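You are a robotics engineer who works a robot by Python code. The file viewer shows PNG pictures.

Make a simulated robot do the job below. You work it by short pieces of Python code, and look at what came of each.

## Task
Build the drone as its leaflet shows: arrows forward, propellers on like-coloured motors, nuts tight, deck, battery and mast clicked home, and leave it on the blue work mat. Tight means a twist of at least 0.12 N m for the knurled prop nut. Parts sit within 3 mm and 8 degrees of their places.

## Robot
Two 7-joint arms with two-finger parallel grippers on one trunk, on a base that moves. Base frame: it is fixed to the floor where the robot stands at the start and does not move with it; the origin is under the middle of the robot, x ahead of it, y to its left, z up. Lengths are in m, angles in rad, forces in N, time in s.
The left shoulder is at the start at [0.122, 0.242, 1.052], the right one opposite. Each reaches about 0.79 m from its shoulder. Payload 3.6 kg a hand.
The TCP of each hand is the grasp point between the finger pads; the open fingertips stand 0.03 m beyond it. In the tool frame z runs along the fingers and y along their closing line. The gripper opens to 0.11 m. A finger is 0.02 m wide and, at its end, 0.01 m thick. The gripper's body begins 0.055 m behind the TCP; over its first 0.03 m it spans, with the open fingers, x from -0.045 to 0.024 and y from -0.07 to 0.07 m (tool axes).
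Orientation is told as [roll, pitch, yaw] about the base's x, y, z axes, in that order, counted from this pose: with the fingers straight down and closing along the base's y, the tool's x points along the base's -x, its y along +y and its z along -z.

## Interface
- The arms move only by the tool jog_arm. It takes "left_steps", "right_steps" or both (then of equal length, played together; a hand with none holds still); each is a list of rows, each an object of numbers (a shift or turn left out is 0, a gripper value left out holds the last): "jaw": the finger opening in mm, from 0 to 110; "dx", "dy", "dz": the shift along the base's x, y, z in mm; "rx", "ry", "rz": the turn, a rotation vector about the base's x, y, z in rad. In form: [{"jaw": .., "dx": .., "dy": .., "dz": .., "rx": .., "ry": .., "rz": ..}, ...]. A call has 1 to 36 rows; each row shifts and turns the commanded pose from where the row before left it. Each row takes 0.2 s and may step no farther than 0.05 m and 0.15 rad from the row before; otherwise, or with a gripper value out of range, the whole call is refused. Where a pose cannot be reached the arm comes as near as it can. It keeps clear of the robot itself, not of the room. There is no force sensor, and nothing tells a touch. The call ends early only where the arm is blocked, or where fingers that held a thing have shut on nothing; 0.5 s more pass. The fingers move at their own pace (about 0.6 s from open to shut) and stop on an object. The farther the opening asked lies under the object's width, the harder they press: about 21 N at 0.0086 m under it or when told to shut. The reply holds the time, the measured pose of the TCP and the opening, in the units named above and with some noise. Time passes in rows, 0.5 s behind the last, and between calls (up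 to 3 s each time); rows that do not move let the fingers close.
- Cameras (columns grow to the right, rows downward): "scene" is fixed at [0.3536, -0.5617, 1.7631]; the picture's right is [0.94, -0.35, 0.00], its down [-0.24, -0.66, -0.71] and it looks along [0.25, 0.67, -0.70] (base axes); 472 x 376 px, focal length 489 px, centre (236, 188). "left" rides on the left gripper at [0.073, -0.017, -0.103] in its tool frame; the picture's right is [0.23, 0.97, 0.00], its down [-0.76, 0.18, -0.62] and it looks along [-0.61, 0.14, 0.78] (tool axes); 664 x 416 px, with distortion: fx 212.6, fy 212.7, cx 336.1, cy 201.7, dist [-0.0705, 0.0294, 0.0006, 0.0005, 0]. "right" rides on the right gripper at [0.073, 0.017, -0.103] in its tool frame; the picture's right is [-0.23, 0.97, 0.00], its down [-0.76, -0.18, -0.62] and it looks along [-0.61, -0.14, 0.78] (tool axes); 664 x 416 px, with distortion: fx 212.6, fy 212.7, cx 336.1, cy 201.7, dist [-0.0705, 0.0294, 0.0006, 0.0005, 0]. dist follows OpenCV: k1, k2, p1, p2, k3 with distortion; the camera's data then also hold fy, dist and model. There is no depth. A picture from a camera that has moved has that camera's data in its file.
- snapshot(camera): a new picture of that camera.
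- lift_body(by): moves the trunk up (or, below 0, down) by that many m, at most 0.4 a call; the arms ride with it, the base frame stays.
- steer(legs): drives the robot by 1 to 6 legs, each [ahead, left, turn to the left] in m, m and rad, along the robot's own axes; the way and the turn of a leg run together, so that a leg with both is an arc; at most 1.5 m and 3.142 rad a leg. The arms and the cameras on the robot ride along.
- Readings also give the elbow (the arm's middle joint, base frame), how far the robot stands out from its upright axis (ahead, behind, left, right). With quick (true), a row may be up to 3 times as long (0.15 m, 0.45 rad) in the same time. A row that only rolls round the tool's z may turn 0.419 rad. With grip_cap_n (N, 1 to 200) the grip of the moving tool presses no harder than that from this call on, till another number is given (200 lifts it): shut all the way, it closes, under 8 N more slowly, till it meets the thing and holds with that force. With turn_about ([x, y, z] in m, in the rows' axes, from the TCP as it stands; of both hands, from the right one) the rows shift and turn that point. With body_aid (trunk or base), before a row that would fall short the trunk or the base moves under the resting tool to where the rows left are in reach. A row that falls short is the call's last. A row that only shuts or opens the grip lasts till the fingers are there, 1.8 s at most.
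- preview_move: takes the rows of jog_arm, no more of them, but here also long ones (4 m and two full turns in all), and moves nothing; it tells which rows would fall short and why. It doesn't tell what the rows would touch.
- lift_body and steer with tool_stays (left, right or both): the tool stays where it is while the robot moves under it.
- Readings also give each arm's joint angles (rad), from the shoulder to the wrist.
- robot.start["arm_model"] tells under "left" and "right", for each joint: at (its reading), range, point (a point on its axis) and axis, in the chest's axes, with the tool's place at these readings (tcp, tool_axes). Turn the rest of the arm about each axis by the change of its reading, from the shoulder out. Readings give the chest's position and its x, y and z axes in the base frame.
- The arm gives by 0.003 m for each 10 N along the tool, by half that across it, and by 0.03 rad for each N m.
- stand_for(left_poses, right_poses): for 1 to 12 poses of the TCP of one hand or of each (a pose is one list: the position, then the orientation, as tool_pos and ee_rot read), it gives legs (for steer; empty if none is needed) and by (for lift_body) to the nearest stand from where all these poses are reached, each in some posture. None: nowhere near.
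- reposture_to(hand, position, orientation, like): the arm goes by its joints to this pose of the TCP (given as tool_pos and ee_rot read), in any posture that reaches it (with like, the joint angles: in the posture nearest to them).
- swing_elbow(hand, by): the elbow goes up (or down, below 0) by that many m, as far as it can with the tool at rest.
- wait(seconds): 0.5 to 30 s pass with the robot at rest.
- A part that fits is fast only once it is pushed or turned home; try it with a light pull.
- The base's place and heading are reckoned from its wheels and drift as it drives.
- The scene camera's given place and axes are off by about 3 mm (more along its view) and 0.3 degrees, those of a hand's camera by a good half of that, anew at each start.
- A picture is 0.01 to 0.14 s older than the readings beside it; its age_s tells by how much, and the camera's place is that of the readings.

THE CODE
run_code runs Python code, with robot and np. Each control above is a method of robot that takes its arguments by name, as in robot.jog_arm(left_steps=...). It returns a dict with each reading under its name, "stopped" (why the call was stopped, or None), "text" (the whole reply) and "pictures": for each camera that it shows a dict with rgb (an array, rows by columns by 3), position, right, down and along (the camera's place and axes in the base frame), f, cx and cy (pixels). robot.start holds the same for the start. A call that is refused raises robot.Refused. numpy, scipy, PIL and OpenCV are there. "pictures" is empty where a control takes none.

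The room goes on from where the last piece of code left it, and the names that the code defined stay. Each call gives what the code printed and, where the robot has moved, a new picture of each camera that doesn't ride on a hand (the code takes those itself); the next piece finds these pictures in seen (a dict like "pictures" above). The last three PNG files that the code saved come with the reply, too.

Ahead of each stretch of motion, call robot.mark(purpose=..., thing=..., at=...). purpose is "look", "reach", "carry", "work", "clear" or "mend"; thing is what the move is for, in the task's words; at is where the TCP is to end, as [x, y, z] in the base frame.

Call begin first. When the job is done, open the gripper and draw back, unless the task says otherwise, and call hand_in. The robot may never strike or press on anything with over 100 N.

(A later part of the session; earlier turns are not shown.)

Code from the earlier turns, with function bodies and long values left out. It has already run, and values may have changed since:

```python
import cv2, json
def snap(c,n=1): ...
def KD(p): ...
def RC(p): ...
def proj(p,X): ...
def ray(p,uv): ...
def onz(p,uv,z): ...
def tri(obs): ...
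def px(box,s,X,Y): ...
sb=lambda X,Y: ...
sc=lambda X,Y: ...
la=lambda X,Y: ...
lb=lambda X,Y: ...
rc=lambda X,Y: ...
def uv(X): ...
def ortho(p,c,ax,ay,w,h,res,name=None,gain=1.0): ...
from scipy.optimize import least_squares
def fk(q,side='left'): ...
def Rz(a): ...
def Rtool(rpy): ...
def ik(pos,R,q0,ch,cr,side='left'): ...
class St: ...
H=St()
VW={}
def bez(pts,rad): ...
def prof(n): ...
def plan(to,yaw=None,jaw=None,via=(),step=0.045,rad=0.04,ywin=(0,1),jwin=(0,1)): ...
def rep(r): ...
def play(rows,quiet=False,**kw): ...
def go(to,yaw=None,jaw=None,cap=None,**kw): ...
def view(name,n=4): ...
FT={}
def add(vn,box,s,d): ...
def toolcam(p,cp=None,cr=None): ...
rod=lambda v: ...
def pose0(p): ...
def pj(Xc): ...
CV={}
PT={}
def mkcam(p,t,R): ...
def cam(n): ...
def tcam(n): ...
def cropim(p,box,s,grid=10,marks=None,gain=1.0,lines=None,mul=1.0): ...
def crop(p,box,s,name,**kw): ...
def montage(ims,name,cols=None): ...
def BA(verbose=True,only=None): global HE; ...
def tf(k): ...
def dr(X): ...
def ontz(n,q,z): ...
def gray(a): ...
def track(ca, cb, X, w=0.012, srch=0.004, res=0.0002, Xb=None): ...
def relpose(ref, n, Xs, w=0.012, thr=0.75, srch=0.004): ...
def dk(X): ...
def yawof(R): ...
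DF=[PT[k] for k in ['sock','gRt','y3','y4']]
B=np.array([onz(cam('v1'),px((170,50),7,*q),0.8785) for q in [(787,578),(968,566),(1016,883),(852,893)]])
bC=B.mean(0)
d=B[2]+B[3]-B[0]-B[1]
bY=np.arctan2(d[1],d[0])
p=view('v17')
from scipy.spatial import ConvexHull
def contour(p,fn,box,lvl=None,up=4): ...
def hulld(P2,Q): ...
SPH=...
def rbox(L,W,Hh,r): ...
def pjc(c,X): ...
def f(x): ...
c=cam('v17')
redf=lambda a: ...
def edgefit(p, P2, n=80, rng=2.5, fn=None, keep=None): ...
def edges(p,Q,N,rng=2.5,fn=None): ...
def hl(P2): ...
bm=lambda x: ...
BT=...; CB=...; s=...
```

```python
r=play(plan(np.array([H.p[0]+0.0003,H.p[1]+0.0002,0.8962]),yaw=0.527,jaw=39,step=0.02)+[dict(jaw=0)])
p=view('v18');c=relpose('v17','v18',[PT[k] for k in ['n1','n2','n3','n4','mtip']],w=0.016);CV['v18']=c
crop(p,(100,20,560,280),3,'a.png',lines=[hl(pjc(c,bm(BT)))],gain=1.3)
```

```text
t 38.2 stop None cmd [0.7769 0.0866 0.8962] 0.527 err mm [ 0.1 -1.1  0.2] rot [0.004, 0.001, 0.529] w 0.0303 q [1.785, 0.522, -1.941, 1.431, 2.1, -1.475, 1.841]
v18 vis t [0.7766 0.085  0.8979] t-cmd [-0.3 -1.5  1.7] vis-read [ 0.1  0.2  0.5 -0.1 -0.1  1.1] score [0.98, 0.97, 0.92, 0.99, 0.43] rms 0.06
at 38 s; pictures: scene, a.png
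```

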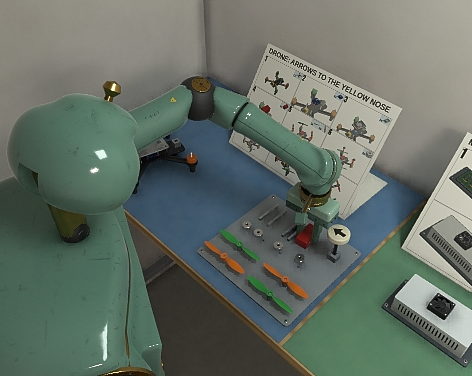

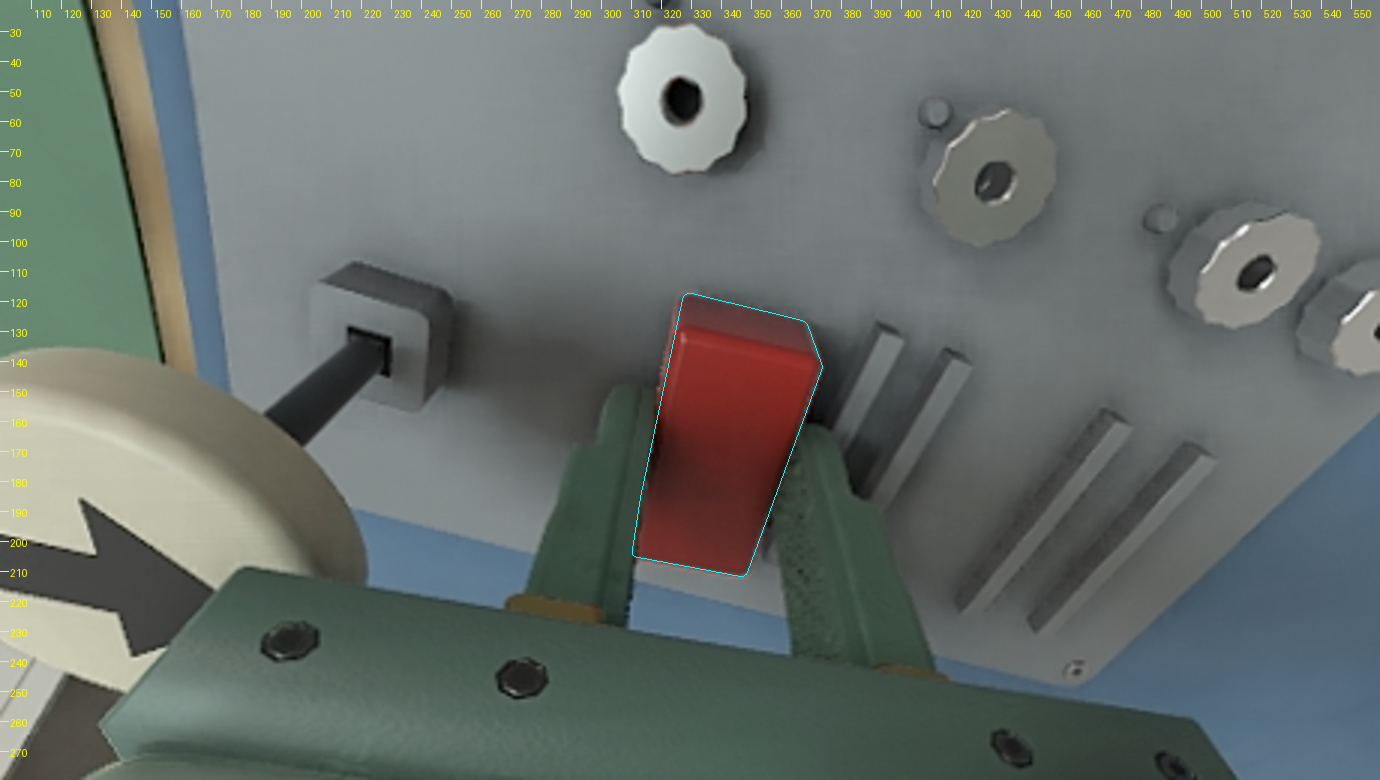

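```python
robot.mark(purpose='carry',thing='battery',at=[0.495,0.488,0.956])
r=go([0.4955,0.4895,0.992],yaw=0.159,via=[[H.p[0],H.p[1],1.01],[0.4955,0.4895,1.03]],ywin=(0.15,0.85),rad=0.05)
p=view('v19');crop(p,(0,0,664,416),2,'a.png',grid=50,gain=1.3);crop(p,(260,60,440,230),7,'b.png',gain=1.2)
```

```text
t 41.9 stop None cmd [0.4955 0.4895 0.992 ] 0.159 err mm [-1.9 -1.1 -1.2] rot [0.0, 0.003, 0.158] w 0.0303 q [2.318, 1.99, -1.908, 1.908, 2.285, -2.335, 0.96]
at 42 s; pictures: scene, a.png, b.png
```

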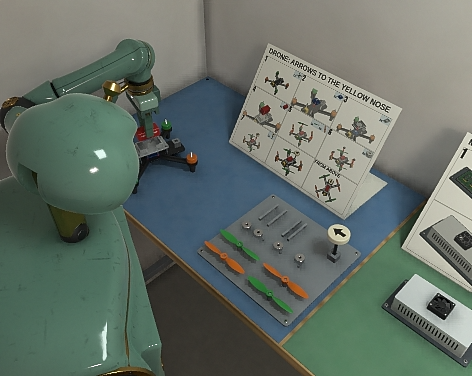

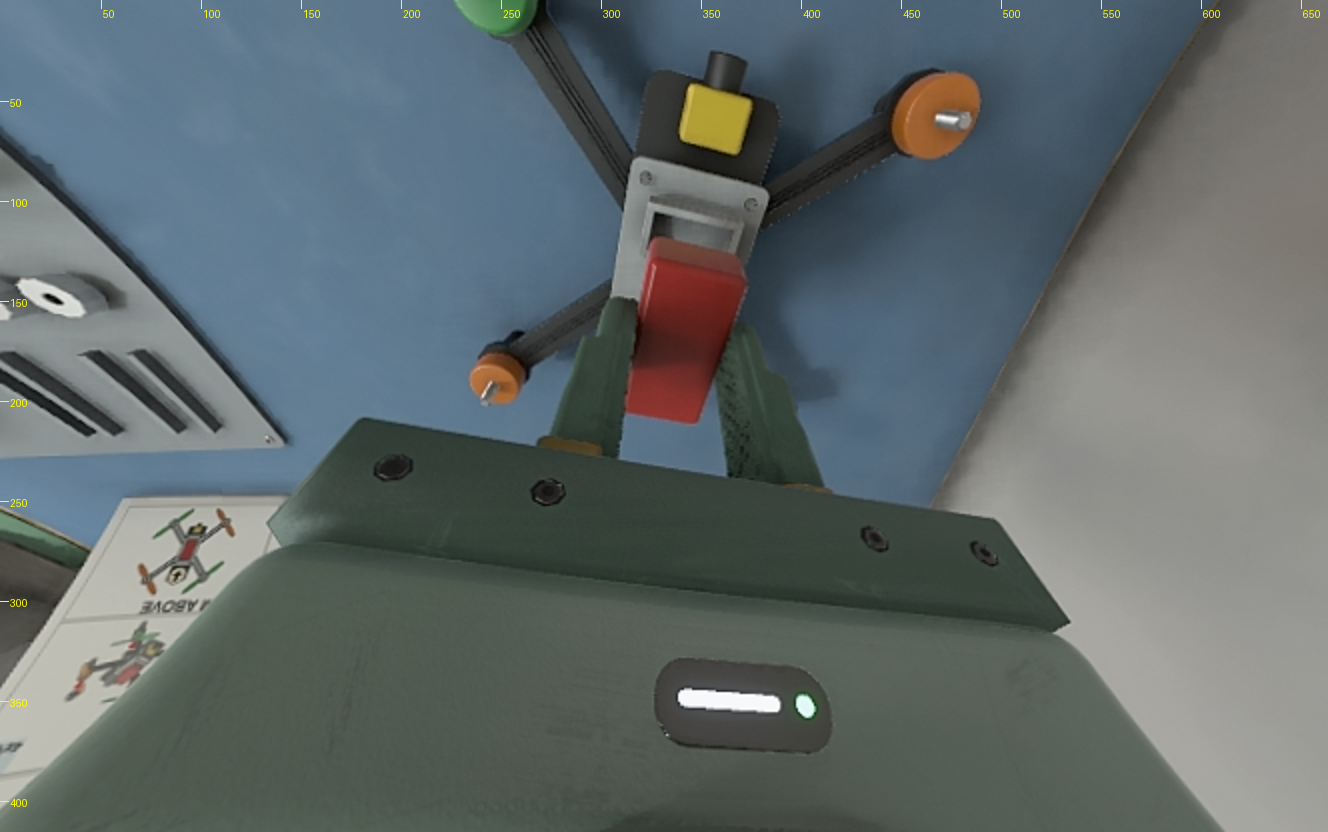

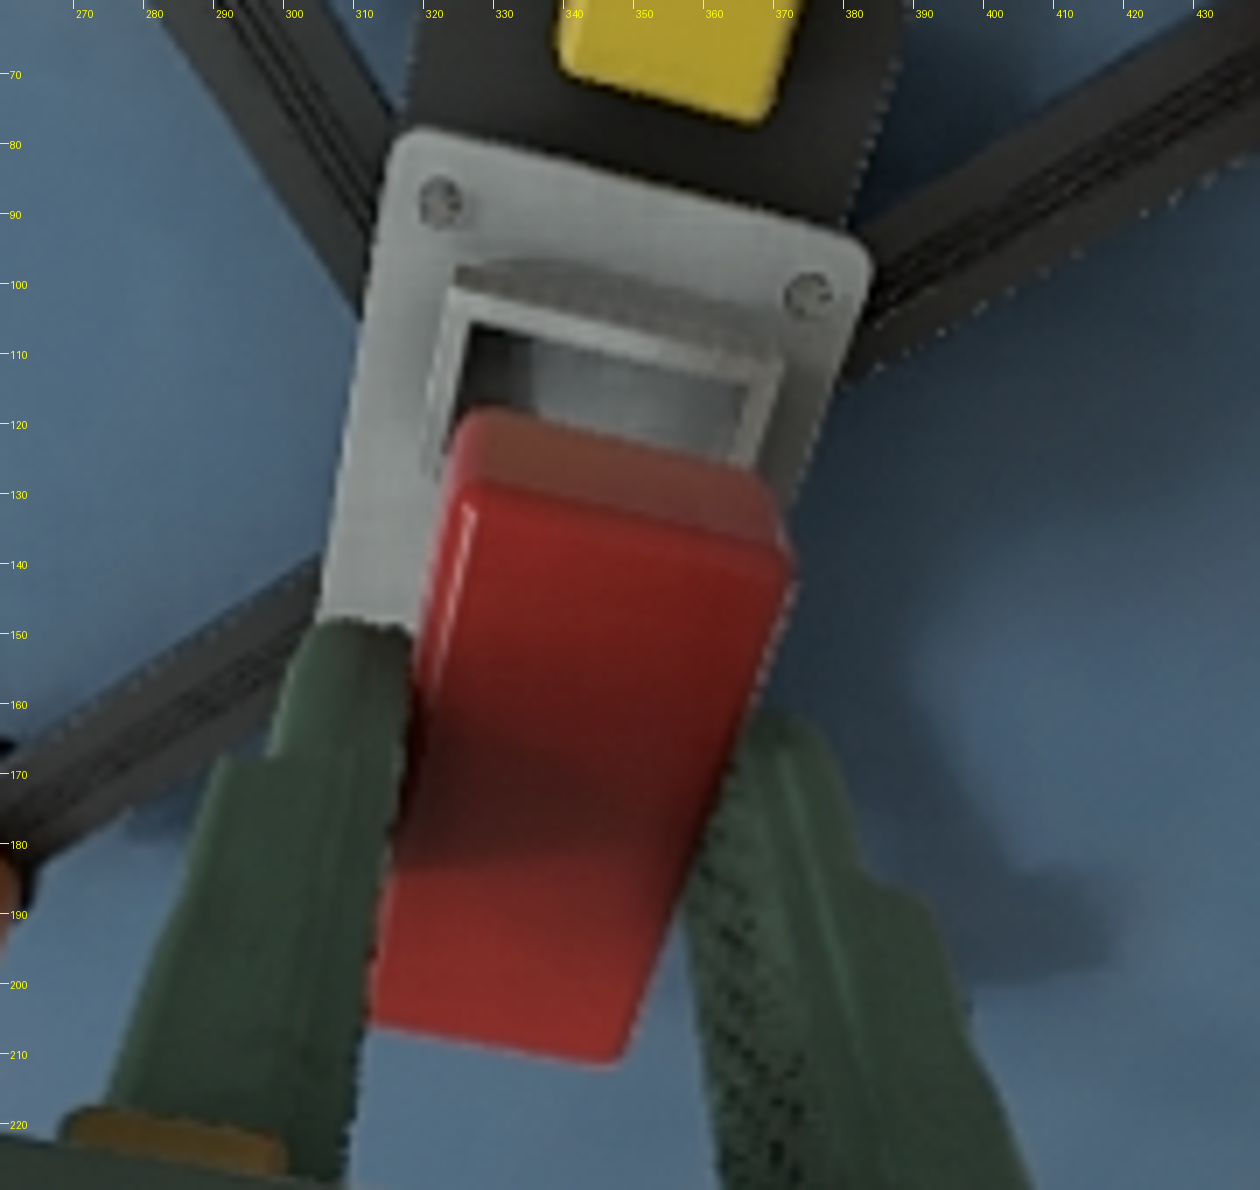

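```python
add('v16',(240,70),7,{'Bh2':(406,241),'Bh1':(365,572),'Bo2':(437,307),'Bi2':(457,331),'Bi1':(424,591),'Bh3':(1035,389),'Bh4':(923,690)})
add('v19',(260,60),7,{'Bh1':(441,202),'Bh2':(809,295),'Bo2':(784,366),'Bi2':(751,386),'Bi1':(471,319),'Bo1':(449,284)})
add('v19',(0,0),2,{'n1':(53,298),'scrD':(269,438.5)});add('v17',(0,0),2,{'scrD':(891,442)})
BA(only=3)
c=cam('v19');print(c['t'],yawof(c['R']),c['R'][:,2])
for k in ['Bh1','Bh2','Bo2','Bi1','Bi2','scrD']: print(k,PT[k],(PT[k]-c['t'])@c['R'])
zt=(PT['Bi1'][2]+PT['Bi2'][2]+PT['Bo2'][2])/3
I4=np.array([onz(cam('v16'),px((240,70),7,*q),zt) for q in [(424,591),(457,331),(969,452),(889,685)]]);print(I4.mean(0),np.linalg.norm(I4-np.roll(I4,1,0),axis=1),(I4-c['t'])@c['R'])
d=I4[2]+I4[3]-I4[0]-I4[1];print(np.arctan2(d[1],d[0]))
tc=tcam('v19');BH=np.array([0,0,0,.058,.0305,.026,.017])
for it in range(2):
    Q=edgefit(VW['v19'],pjc(tc,bm(BH)),fn=lambda a:a[...,0]-a[...,1])[0]
    s=least_squares(lambda x:np.r_[hulld(pjc(tc,bm(x/1000)),Q),(x[6]-17)/0.1,(x[5]-26)/0.1],BH*1000,loss='soft_l1',f_scale=0.3);BH=s.x/1000;print(s.x,np.abs(s.fun).mean())
```

```text
HE [-1.1348 -1.2686  0.496   0.0617 -1.0249  3.2772] g [ 1.7847 -0.5443 -0.0326]
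v16 d [-0.1  0.  -0.   0.   0.  -0. ] t-cmd [-0.6 -2.3  0.7] rms 0.14 []
v17 d [-0.4 -0.4 -0.1  0.  -0.  -0.2] t-cmd [-0.5 -1.5  1.8] rms 0.09 []
v19 d [ 0.4  0.2  0.1  0.1 -0.2  0.4] t-cmd [-1.5 -0.9 -0.2] rms 0.13 []
[0.494  0.4886 0.9918] 0.15740274007828456 [-0.002  -0.0015 -1.    ]
Bh1 [0.4594 0.4612 0.9122] [ 0.0382 -0.0215  0.0797]
Bh2 [0.4526 0.5036 0.9125] [0.0384 0.0214 0.0793]
Bo2 [0.4585 0.5016 0.9246] [0.0328 0.0185 0.0672]
Bi1 [0.4671 0.468  0.9246] [ 0.0296 -0.016   0.0673]
Bi2 [0.4617 0.4996 0.9238] [0.03  0.016 0.068]
scrD [0.758  0.2436 0.8548] [-0.2226 -0.2833  0.1368]
[0.4943 0.4888 0.9243] [0.0606 0.0325 0.0606 0.0319] [[ 0.0295 -0.0163  0.0675]
 [ 0.0302  0.0162  0.0675]
 [-0.0305  0.0163  0.0673]
 [-0.0311 -0.0156  0.0674]]
0.16330965016956656
[ -0.2954   0.0052 -21.5115  58.1393  29.1873  25.9966  17.0007] 0.4420379772112528
[ -0.2892  -0.0279 -17.4785  58.105   29.1539  25.9972  17.0006] 0.47869873829628895
at 42 s; pictures: none, as the robot has not moved
```

```python
r=go(H.p+[-0.0004,0.0004,-0.023],yaw=0.161,step=0.012)
oFt=onz(cam('v19'),(482,60.5),0.917)
p=view('v20');DF2=[PT[k] for k in ['Bh1','Bh2']]+[oFt,onz(cam('v19'),(243,200),0.917),onz(cam('v19'),(315,79),0.9123),onz(cam('v19'),(384,95),0.9123)];c=relpose('v19','v20',DF2);CV['v20']=c
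print((I4.mean(0)-c['t'])@c['R'],yawof(c['R']))
crop(p,(260,60,440,230),7,'b.png',gain=1.2,marks=proj(c,I4))
```

```text
t 42.7 stop None cmd [0.4951 0.4899 0.969 ] 0.161 err mm [-1.3 -2.1  0.2] rot [0.0, 0.003, 0.158] w 0.0303 q [2.344, 2.011, -1.986, 1.908, 2.192, -2.251, 0.897]
v20 vis t [0.494  0.4882 0.9694] t-cmd [-1.1 -1.7  0.4] vis-read [-0.3  0.4 -0.1 -0.3 -0.6  1.9] score [0.92, 0.89, 0.96, 0.77, 0.99, 0.98] rms 0.24
[-0.0004  0.0006  0.0451] 0.15961504967909926
at 43 s; pictures: scene, b.png
```

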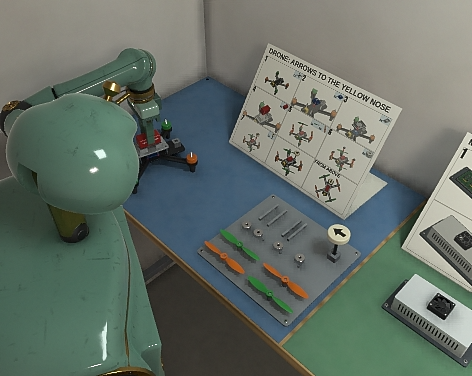

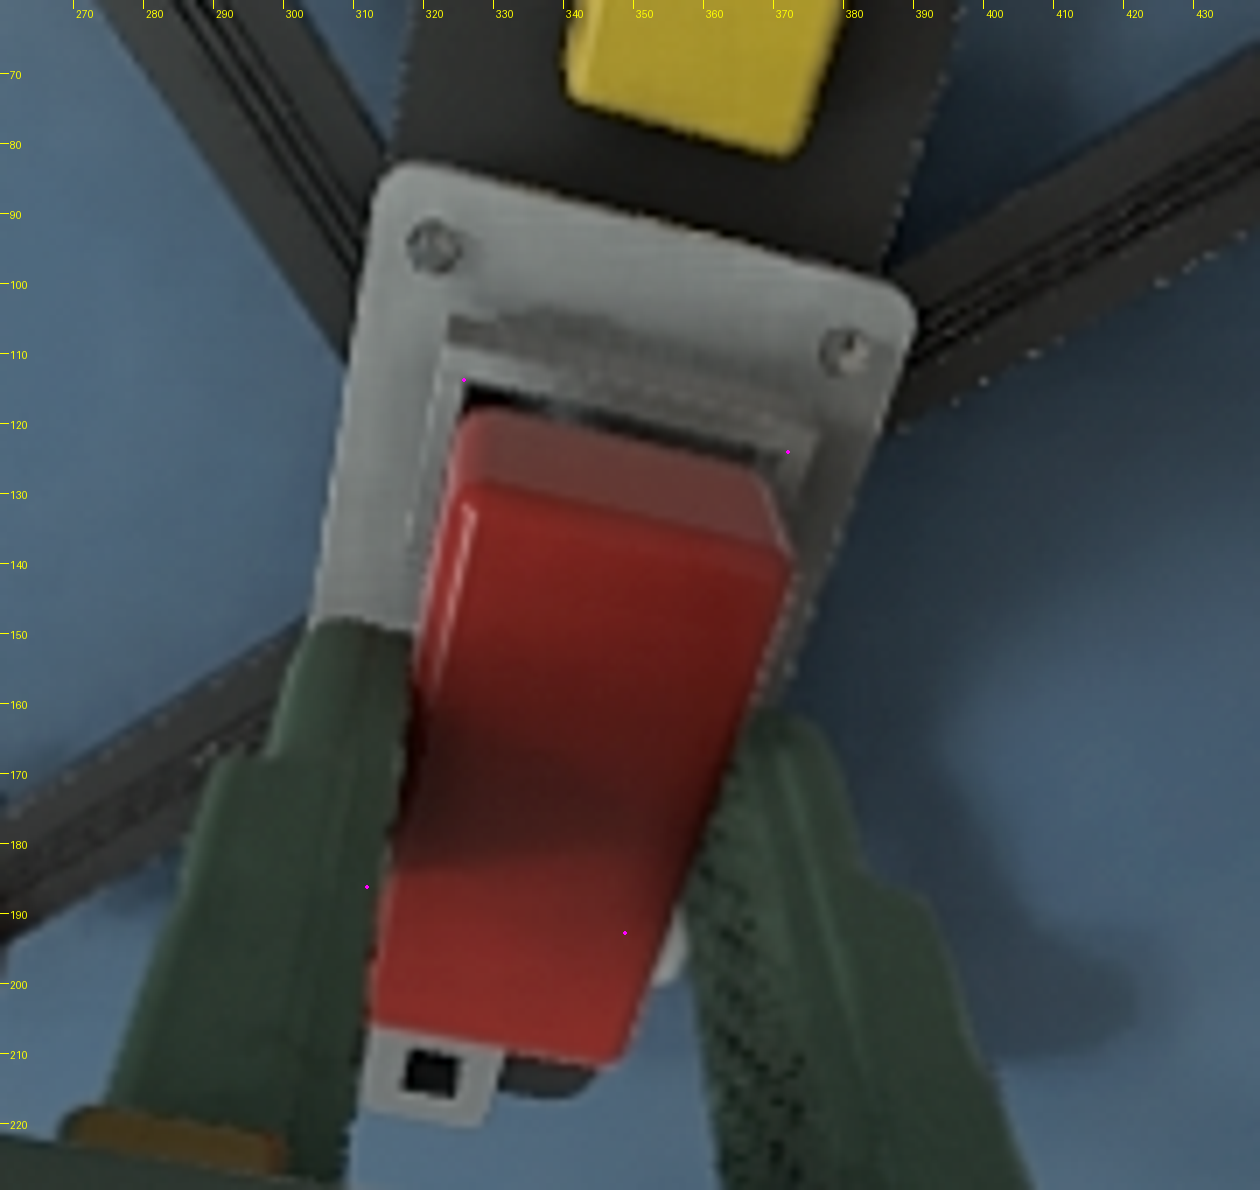

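```python
robot.mark(purpose='work',thing='battery',at=[0.495,0.49,0.949])
r=play([dict(dy=0.5,dz=-1.5),dict(dz=-3),dict(dz=-4),dict(dz=-4),dict(dz=-2.5)])
DF2=[DF2[i] for i in (0,1,2,4,5)]+[onz(cam('v20'),(342,73),0.909),onz(cam('v20'),(372,81),0.909)]
p=view('v21');c=relpose('v20','v21',DF2);CV['v21']=c
print((I4.mean(0)-c['t'])@c['R'],yawof(c['R']))
crop(p,(260,60,440,230),7,'b.png',gain=1.2,marks=proj(c,I4))
```

```text
t 44.0 stop None cmd [0.4951 0.4904 0.954 ] 0.161 err mm [-0.8 -0.5  2.1] rot [0.001, 0.001, 0.158] w 0.0303 q [2.391, 2.03, -2.046, 1.899, 2.145, -2.232, 0.869]
v21 vis t [0.494  0.4893 0.9571] t-cmd [-1.1 -1.1  3.1] vis-read [ 0.  -0.7  0.6 -0.  -0.   2.1] score [0.93, 0.91, 0.98, 0.98, 0.98, 0.99, 1.0] rms 0.12
[-0.0002 -0.0006  0.0327] 0.1591917112096521
at 44 s; pictures: scene, b.png
```

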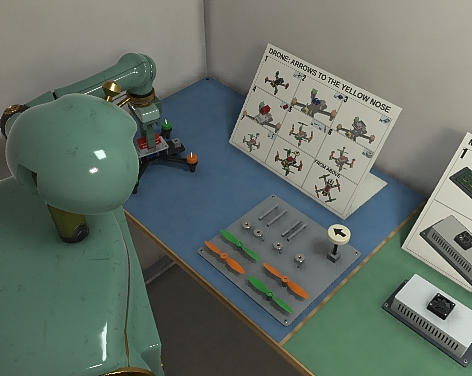

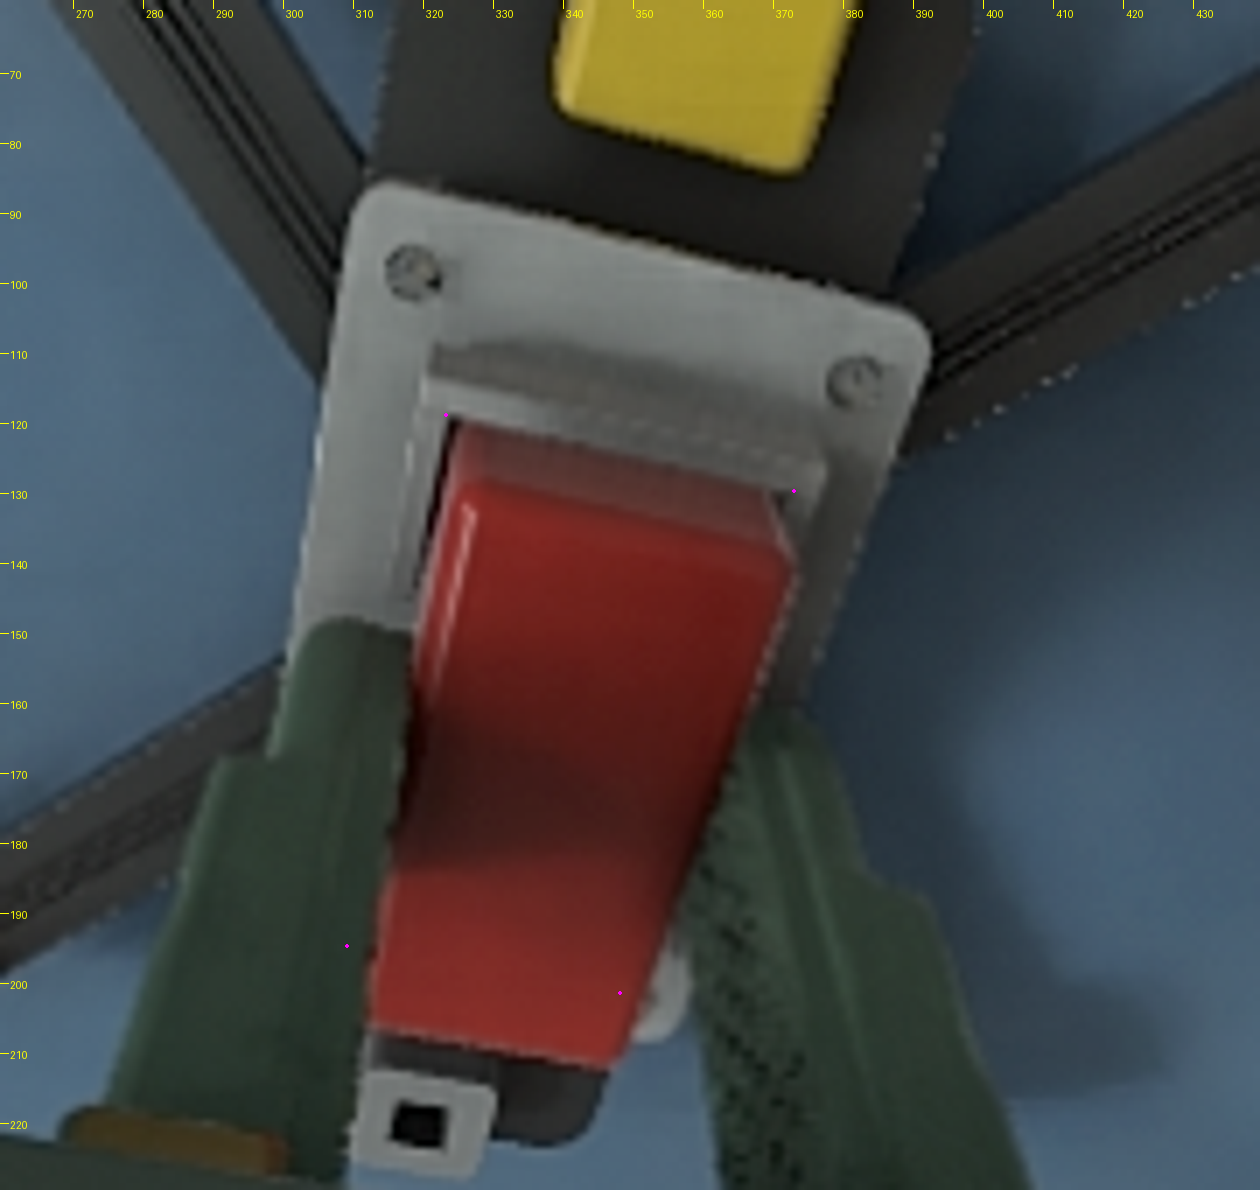

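```python
r=play([dict(dy=-0.4,dz=-2),dict(dz=-2),dict(dz=-1.5)])
p=view('v22');c=relpose('v21','v22',DF2);CV['v22']=c
print((I4.mean(0)-c['t'])@c['R'],yawof(c['R']))
crop(p,(260,60,440,230),7,'b.png',gain=1.2,marks=proj(c,I4))
```

```text
t 44.7 stop None cmd [0.4951 0.49   0.9485] 0.161 err mm [-0.6  0.4  5.5] rot [0.002, -0.001, 0.158] w 0.0303 q [2.391, 2.03, -2.054, 1.899, 2.133, -2.218, 0.862]
v22 vis t [0.494  0.4889 0.9548] t-cmd [-1.1 -1.1  6.3] vis-read [-0.4 -0.6  0.6 -0.  -0.1  2. ] score [0.93, 0.96, 0.99, 0.99, 0.99, 0.99, 1.0] rms 0.1
[-0.0002 -0.0002  0.0305] 0.159482306476551
at 45 s; pictures: scene, b.png
```

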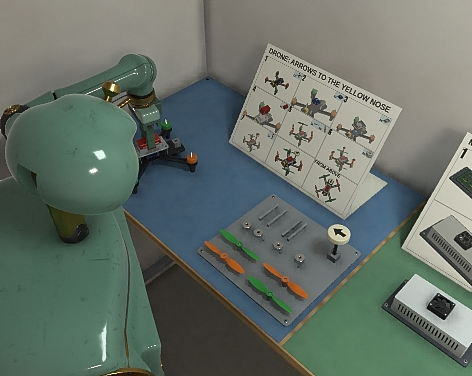

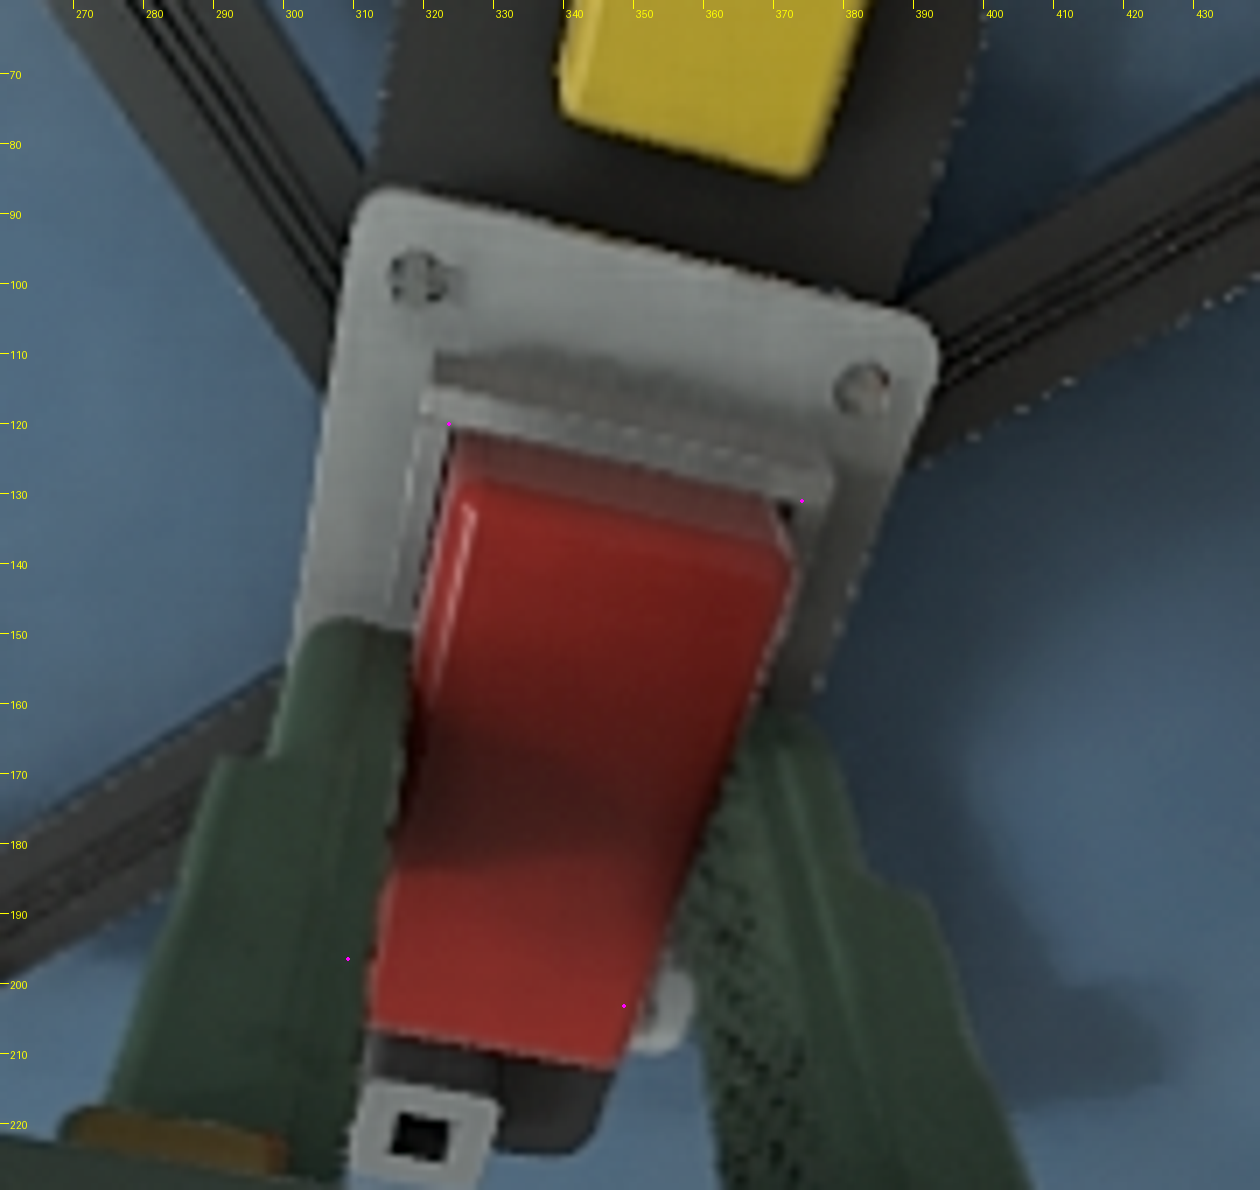

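```python
Sa=snap('scene',6)
r=play([dict(dz=4),dict(dz=4),dict(dz=2.5)])
p=view('v23');c=relpose('v22','v23',DF2,srch=0.007);print(pose0(p)[0])
Sb=snap('scene',6)
montage([cropim(Sa,(130,110,210,185),8),cropim(Sb,(130,110,210,185),8)],'a.png')
crop(p,(260,60,440,230),5,'b.png',gain=1.2)
```

```text
t 45.6 stop None cmd [0.4951 0.49   0.959 ] 0.161 err mm [-0.8 -1.4 -0.8] rot [0.0, 0.002, 0.158] w 0.0303 q [2.37, 2.025, -2.03, 1.904, 2.154, -2.227, 0.873]
v23 vis t [0.494  0.489  0.9551] t-cmd [-1.1 -1.  -3.9] vis-read [ 0.1  0.7 -3.1  0.1  0.   1.4] score [0.98, 0.98, 0.99, 1.0, 0.99, 1.0, 1.0] rms 0.08000000000000002
[0.494  0.4883 0.9582]
at 46 s; pictures: scene, a.png, b.png
```

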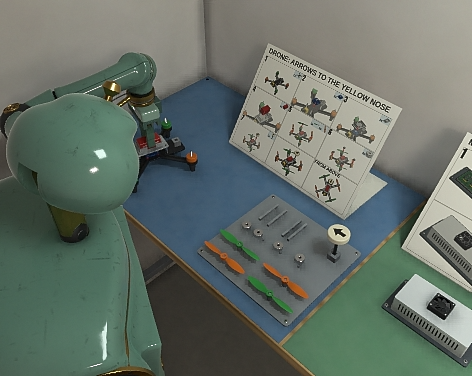

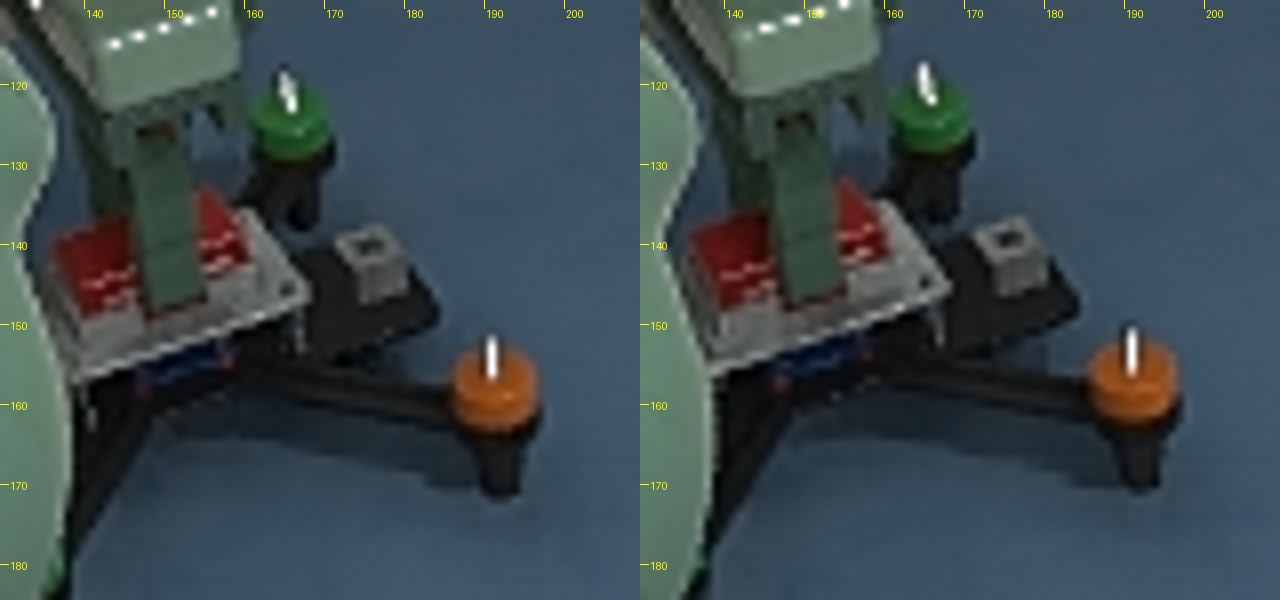

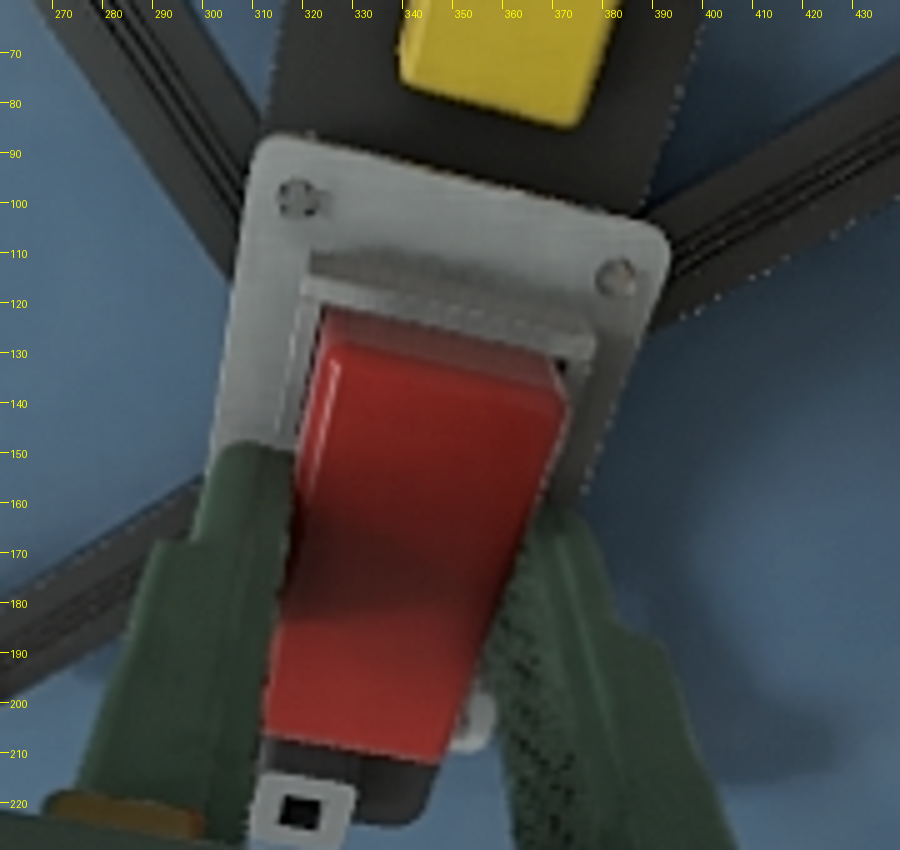

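```python
robot.mark(purpose='clear',thing='battery',at=[0.495,0.49,1.0])
r=play([dict(dz=-3),dict(dz=-2),dict(jaw=40),dict(dz=12,jaw=42),dict(dz=22),dict(dz=16)])
p=view('v24');crop(p,(0,0,664,416),2,'a.png',grid=50,gain=1.3)
d=PT['pG1']-PT['pO2'];PY=np.arctan2(d[1],d[0])-np.pi;print(np.degrees(PY),PT['pG1'],PT['pO1'],PT['pO2'])
X=PT['pG1']
robot.mark(purpose='reach',thing='green propeller',at=[X[0],X[1],0.901])
r=go([X[0]+0.0008,X[1]+0.001,0.925],yaw=PY,jaw=32,via=[[0.51,0.44,1.02],[X[0]+0.0008,X[1]+0.001,0.98]],ywin=(0,0.85),jwin=(0.1,0.7))
p=view('v25');crop(p,(0,0,664,416),2,'b.png',grid=50,gain=1.2);crop(p,(280,100,410,210),9,'c.png',marks=proj(cam('v25'),[X]))
```

```text
t 47.6 stop None cmd [0.4951 0.49   1.004 ] 0.161 err mm [-1.   0.7  1.1] rot [0.0, 0.002, 0.16] w 0.0404 q [2.272, 1.972, -1.843, 1.901, 2.332, -2.361, 0.983]
-65.48267114881345 [0.615  0.1123 0.8776] [0.5696 0.0916 0.8777] [ 0.6731 -0.0149  0.8782]
t 50.6 stop None cmd [0.6158 0.1133 0.925 ] -1.143 err mm [-1.8 -0.2 -1.3] rot [-0.002, 0.004, -1.142] w 0.0332 q [1.936, 0.874, -2.025, 2.201, 1.939, -1.491, 0.599]
at 51 s; pictures: scene, a.png, b.png, c.png
```

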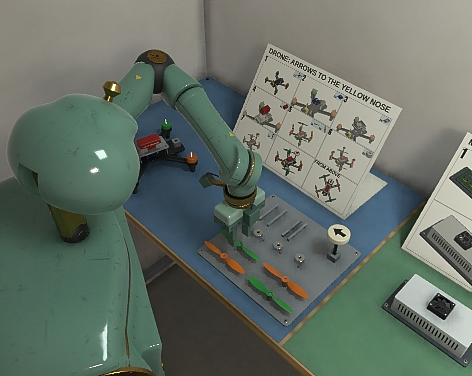

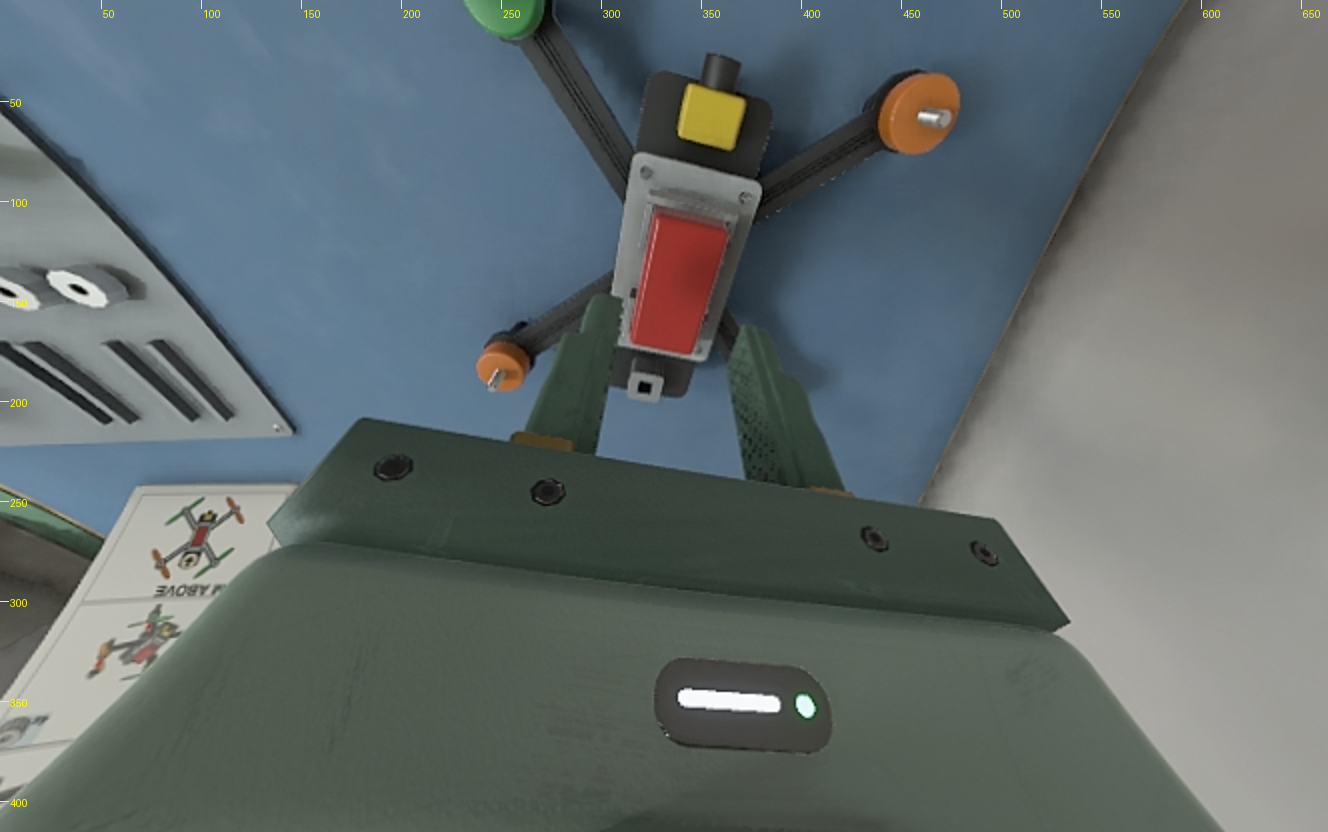

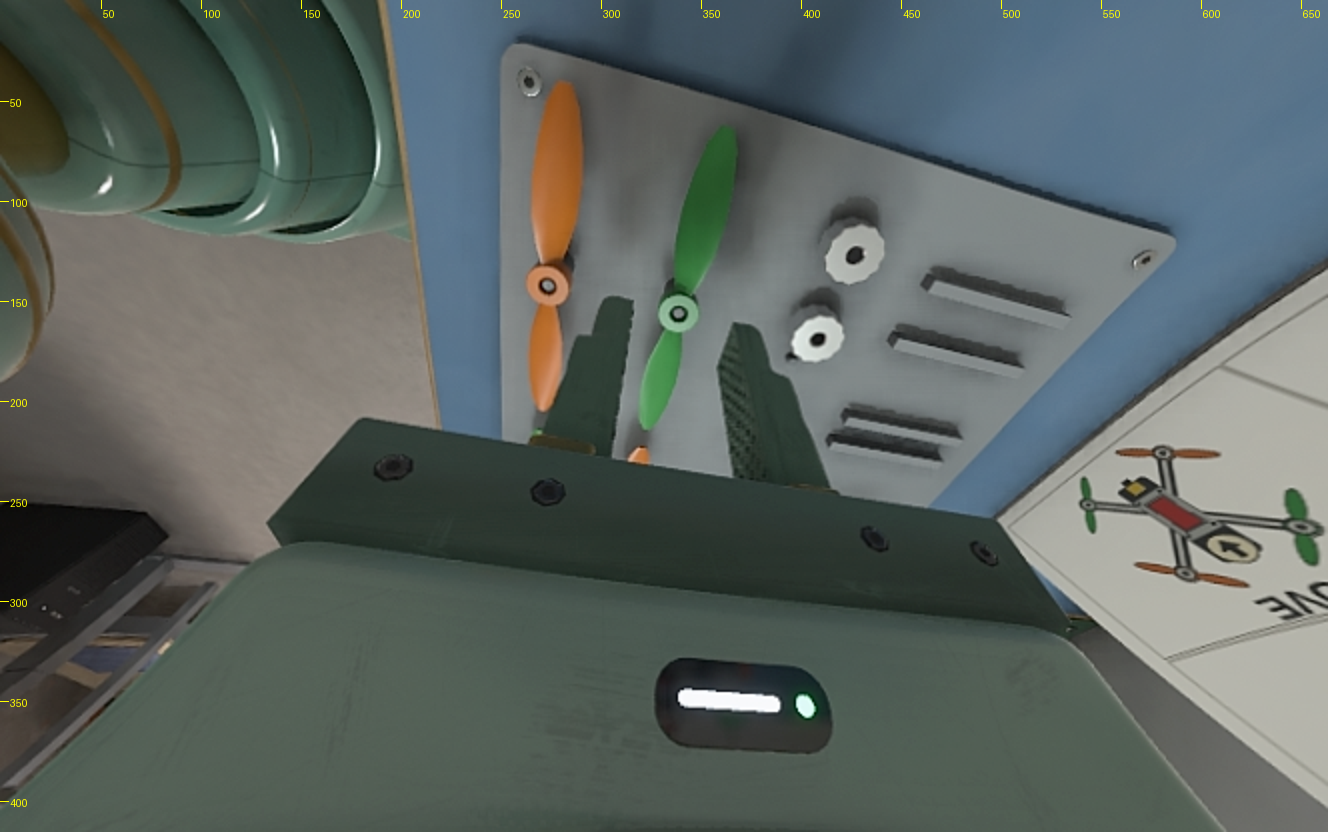

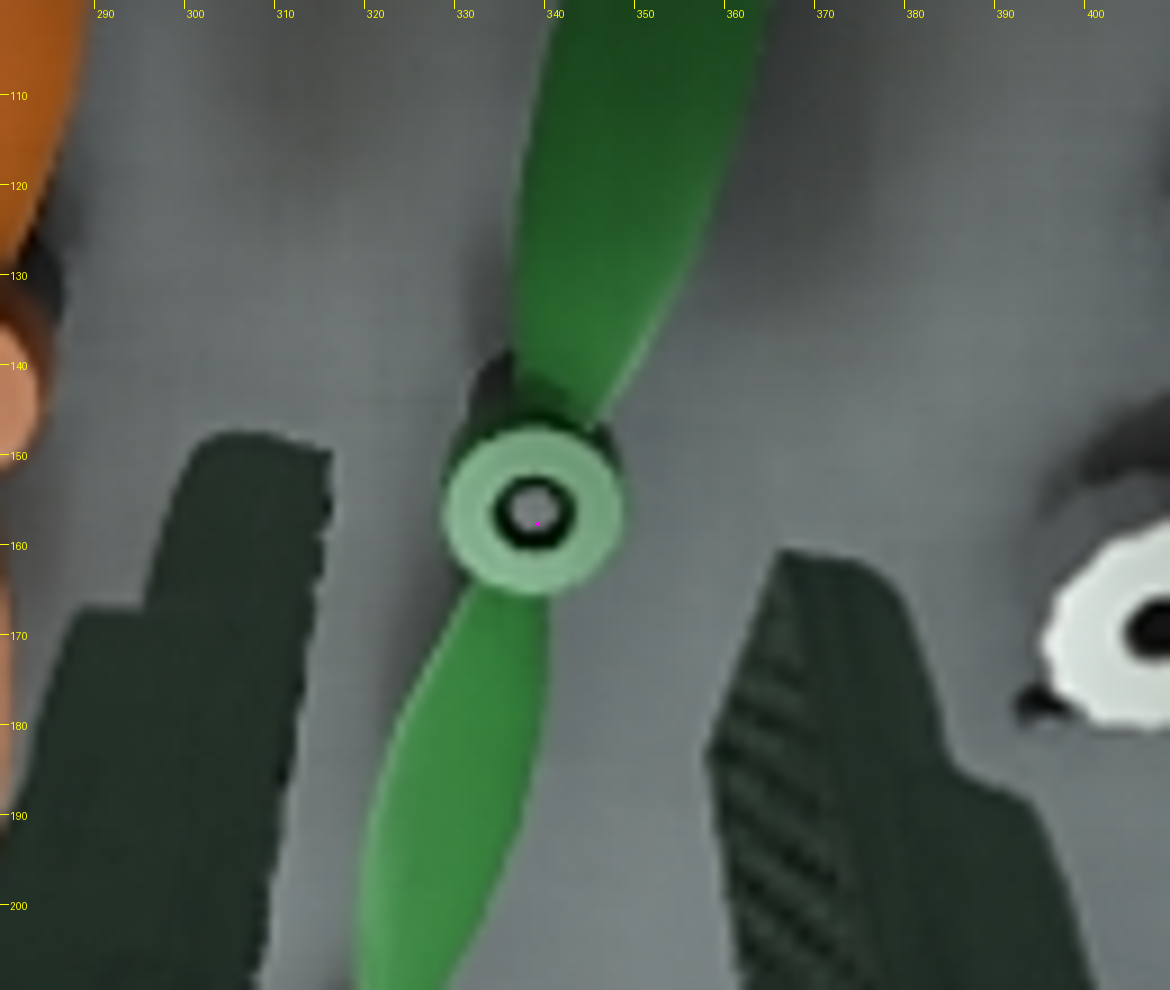

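```python
def circ(X,rad,n=48): a=np.arange(n)*2*np.pi/n;return np.array(X)+rad*np.c_[np.cos(a),np.sin(a),0*a]
def fitcirc(c,X,rad,rng=2.5,fn=None,keep=None,free=False,n=48,its=3,show=None):
    X=np.array(X,float)
    for it in range(its):
        Q=pjc(c,circ(X,rad,n));Tn=np.roll(Q,-1,0)-np.roll(Q,1,0);Tn/=np.linalg.norm(Tn,axis=1)[:,None];N=np.c_[Tn[:,1],-Tn[:,0]]
        if keep is not None: m=keep(circ([0,0,0],1,n),Q);Q=Q[m];N=N[m]
        E,g=edges(c,Q,N,rng if it==0 else min(rng,1.5),fn);W=np.array([onz(c,e,X[2]) for e in E])[:,:2]*1000;w=np.minimum(g/np.median(g),1)
        s=least_squares(lambda x:np.r_[w*(np.linalg.norm(W-x[:2],axis=1)-x[2]),(x[2]-rad*1000)*(0.01 if free else 100)],np.r_[X[:2],rad]*1000,loss='cauchy',f_scale=0.25)
        X[:2]=s.x[:2]/1000;rad=s.x[2]/1000
    if show is not None: show.append(E)
    return X,rad,np.median(np.abs(s.fun[:-1]))
def autoadd(vn,k,X,rad,**kw):
    Xf,rf,e=fitcirc(cam(vn),X,rad,free=True,**kw);FT.setdefault(k,{})[vn]=pjc(cam(vn),Xf)[0];print(vn,k,Xf,round(rf*1000,2),round(e,2));return Xf
for vn,k in [('v25','pG1'),('v25','pO1'),('v9','pG1'),('v9','pO1'),('v2','pG1'),('v2','pO2')]: autoadd(vn,k,PT[k],0.008)
for vn,k in [('v25','n1'),('v25','n2'),('v18','n4'),('v18','n3'),('v18','n2')]: autoadd(vn,k,PT[k],0.0115)
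add('v25',(0,0),2,{'scrD':(1145,260),'scrA':(529,82)})
BA(only=3)
c=cam('v25');print(PT['pG1'],c['t'],(PT['pG1']-c['t'])@c['R'],fitcirc(c,PT['pG1'],0.0035,free=True,rng=1.2))
print('nut hole',fitcirc(cam('v18'),PT['n4'],0.0035,free=True,rng=1.5))
ims=[]
for vn,k,zs,rad in [('v9','pO1',[0,-0.008],0.008),('v17','n1',[0,-0.008,-0.0135],0.0118),('v25','n1',[0,-0.008,-0.0135],0.0118)]:
    q=pjc(cam(vn),PT[k])[0].astype(int);ims.append(cropim(VW[vn],(q[0]-28,q[1]-28,q[0]+28,q[1]+28),8,lines=[hl(pjc(cam(vn),circ(PT[k]+[0,0,z],rad))) for z in zs],gain=1.5))
for vn,k in [('v5','gRt'),('v4','gFt'),('v0','oRt')]:
    X=np.r_[PT[k][:2],0.9];q=pjc(cam(vn),X)[0].astype(int);ims.append(cropim(VW[vn],(q[0]-28,q[1]-28,q[0]+28,q[1]+28),8,lines=[hl(pjc(cam(vn),circ(X+[0,0,z],rad))) for z,rad in [(0,.014),(0,.0025),(.017,.0025)]],gain=1.3));print(k,PT[k])
montage(ims,'a.png',3)
```

```text
v25 pG1 [0.6142 0.1128 0.8776] 7.63 0.07
v25 pO1 [0.569  0.0921 0.8777] 7.65 0.06
v9 pG1 [0.615  0.1122 0.8776] 7.86 0.07
v9 pO1 [0.5698 0.0914 0.8777] 7.91 0.08
v2 pG1 [0.6152 0.1121 0.8776] 7.99 0.08
v2 pO2 [ 0.6732 -0.0147  0.8782] 7.84 0.05
v25 n1 [0.6541 0.1694 0.8683] 10.91 0.16
v25 n2 [0.6711 0.1366 0.8684] 10.86 0.14
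v18 n4 [0.7318 0.0337 0.8691] 10.81 0.17
v18 n3 [0.7006 0.0835 0.8686] 11.17 0.16
v18 n2 [0.6715 0.1367 0.8684] 11.12 0.19
HE [-0.9003 -1.3188  0.4728  1.2742 -1.2614  2.8244] g [ 1.868  -0.5165 -0.0325]
v18 d [-0.2 -0.   0.3  0.   0.1 -0. ] t-cmd [-0.5 -1.7  1.6] rms 0.07 []
v19 d [ 0.5  0.3  0.1  0.1 -0.2  0.5] t-cmd [-1.4 -0.8 -0.2] rms 0.15 []
v25 d [ 0.5 -0.3 -0.2 -0.2  0.2  0.1] t-cmd [-1.3 -1.2 -1.5] rms 0.12 []
[0.6149 0.1125 0.8774] [0.6146 0.1121 0.9235] [0.0002 0.0006 0.046 ] (array([0.6148, 0.1126, 0.8774]), np.float64(0.003556337384403567), np.float64(0.03716329322215817))
nut hole (array([0.7318, 0.0334, 0.8689]), np.float64(0.0036082774277375485), np.float64(0.09816287790049774))
gRt [0.5665 0.5851 0.917 ]
gFt [0.4247 0.3901 0.9191]
oRt [0.5924 0.4169 0.9175]
at 51 s; pictures: a.png
```

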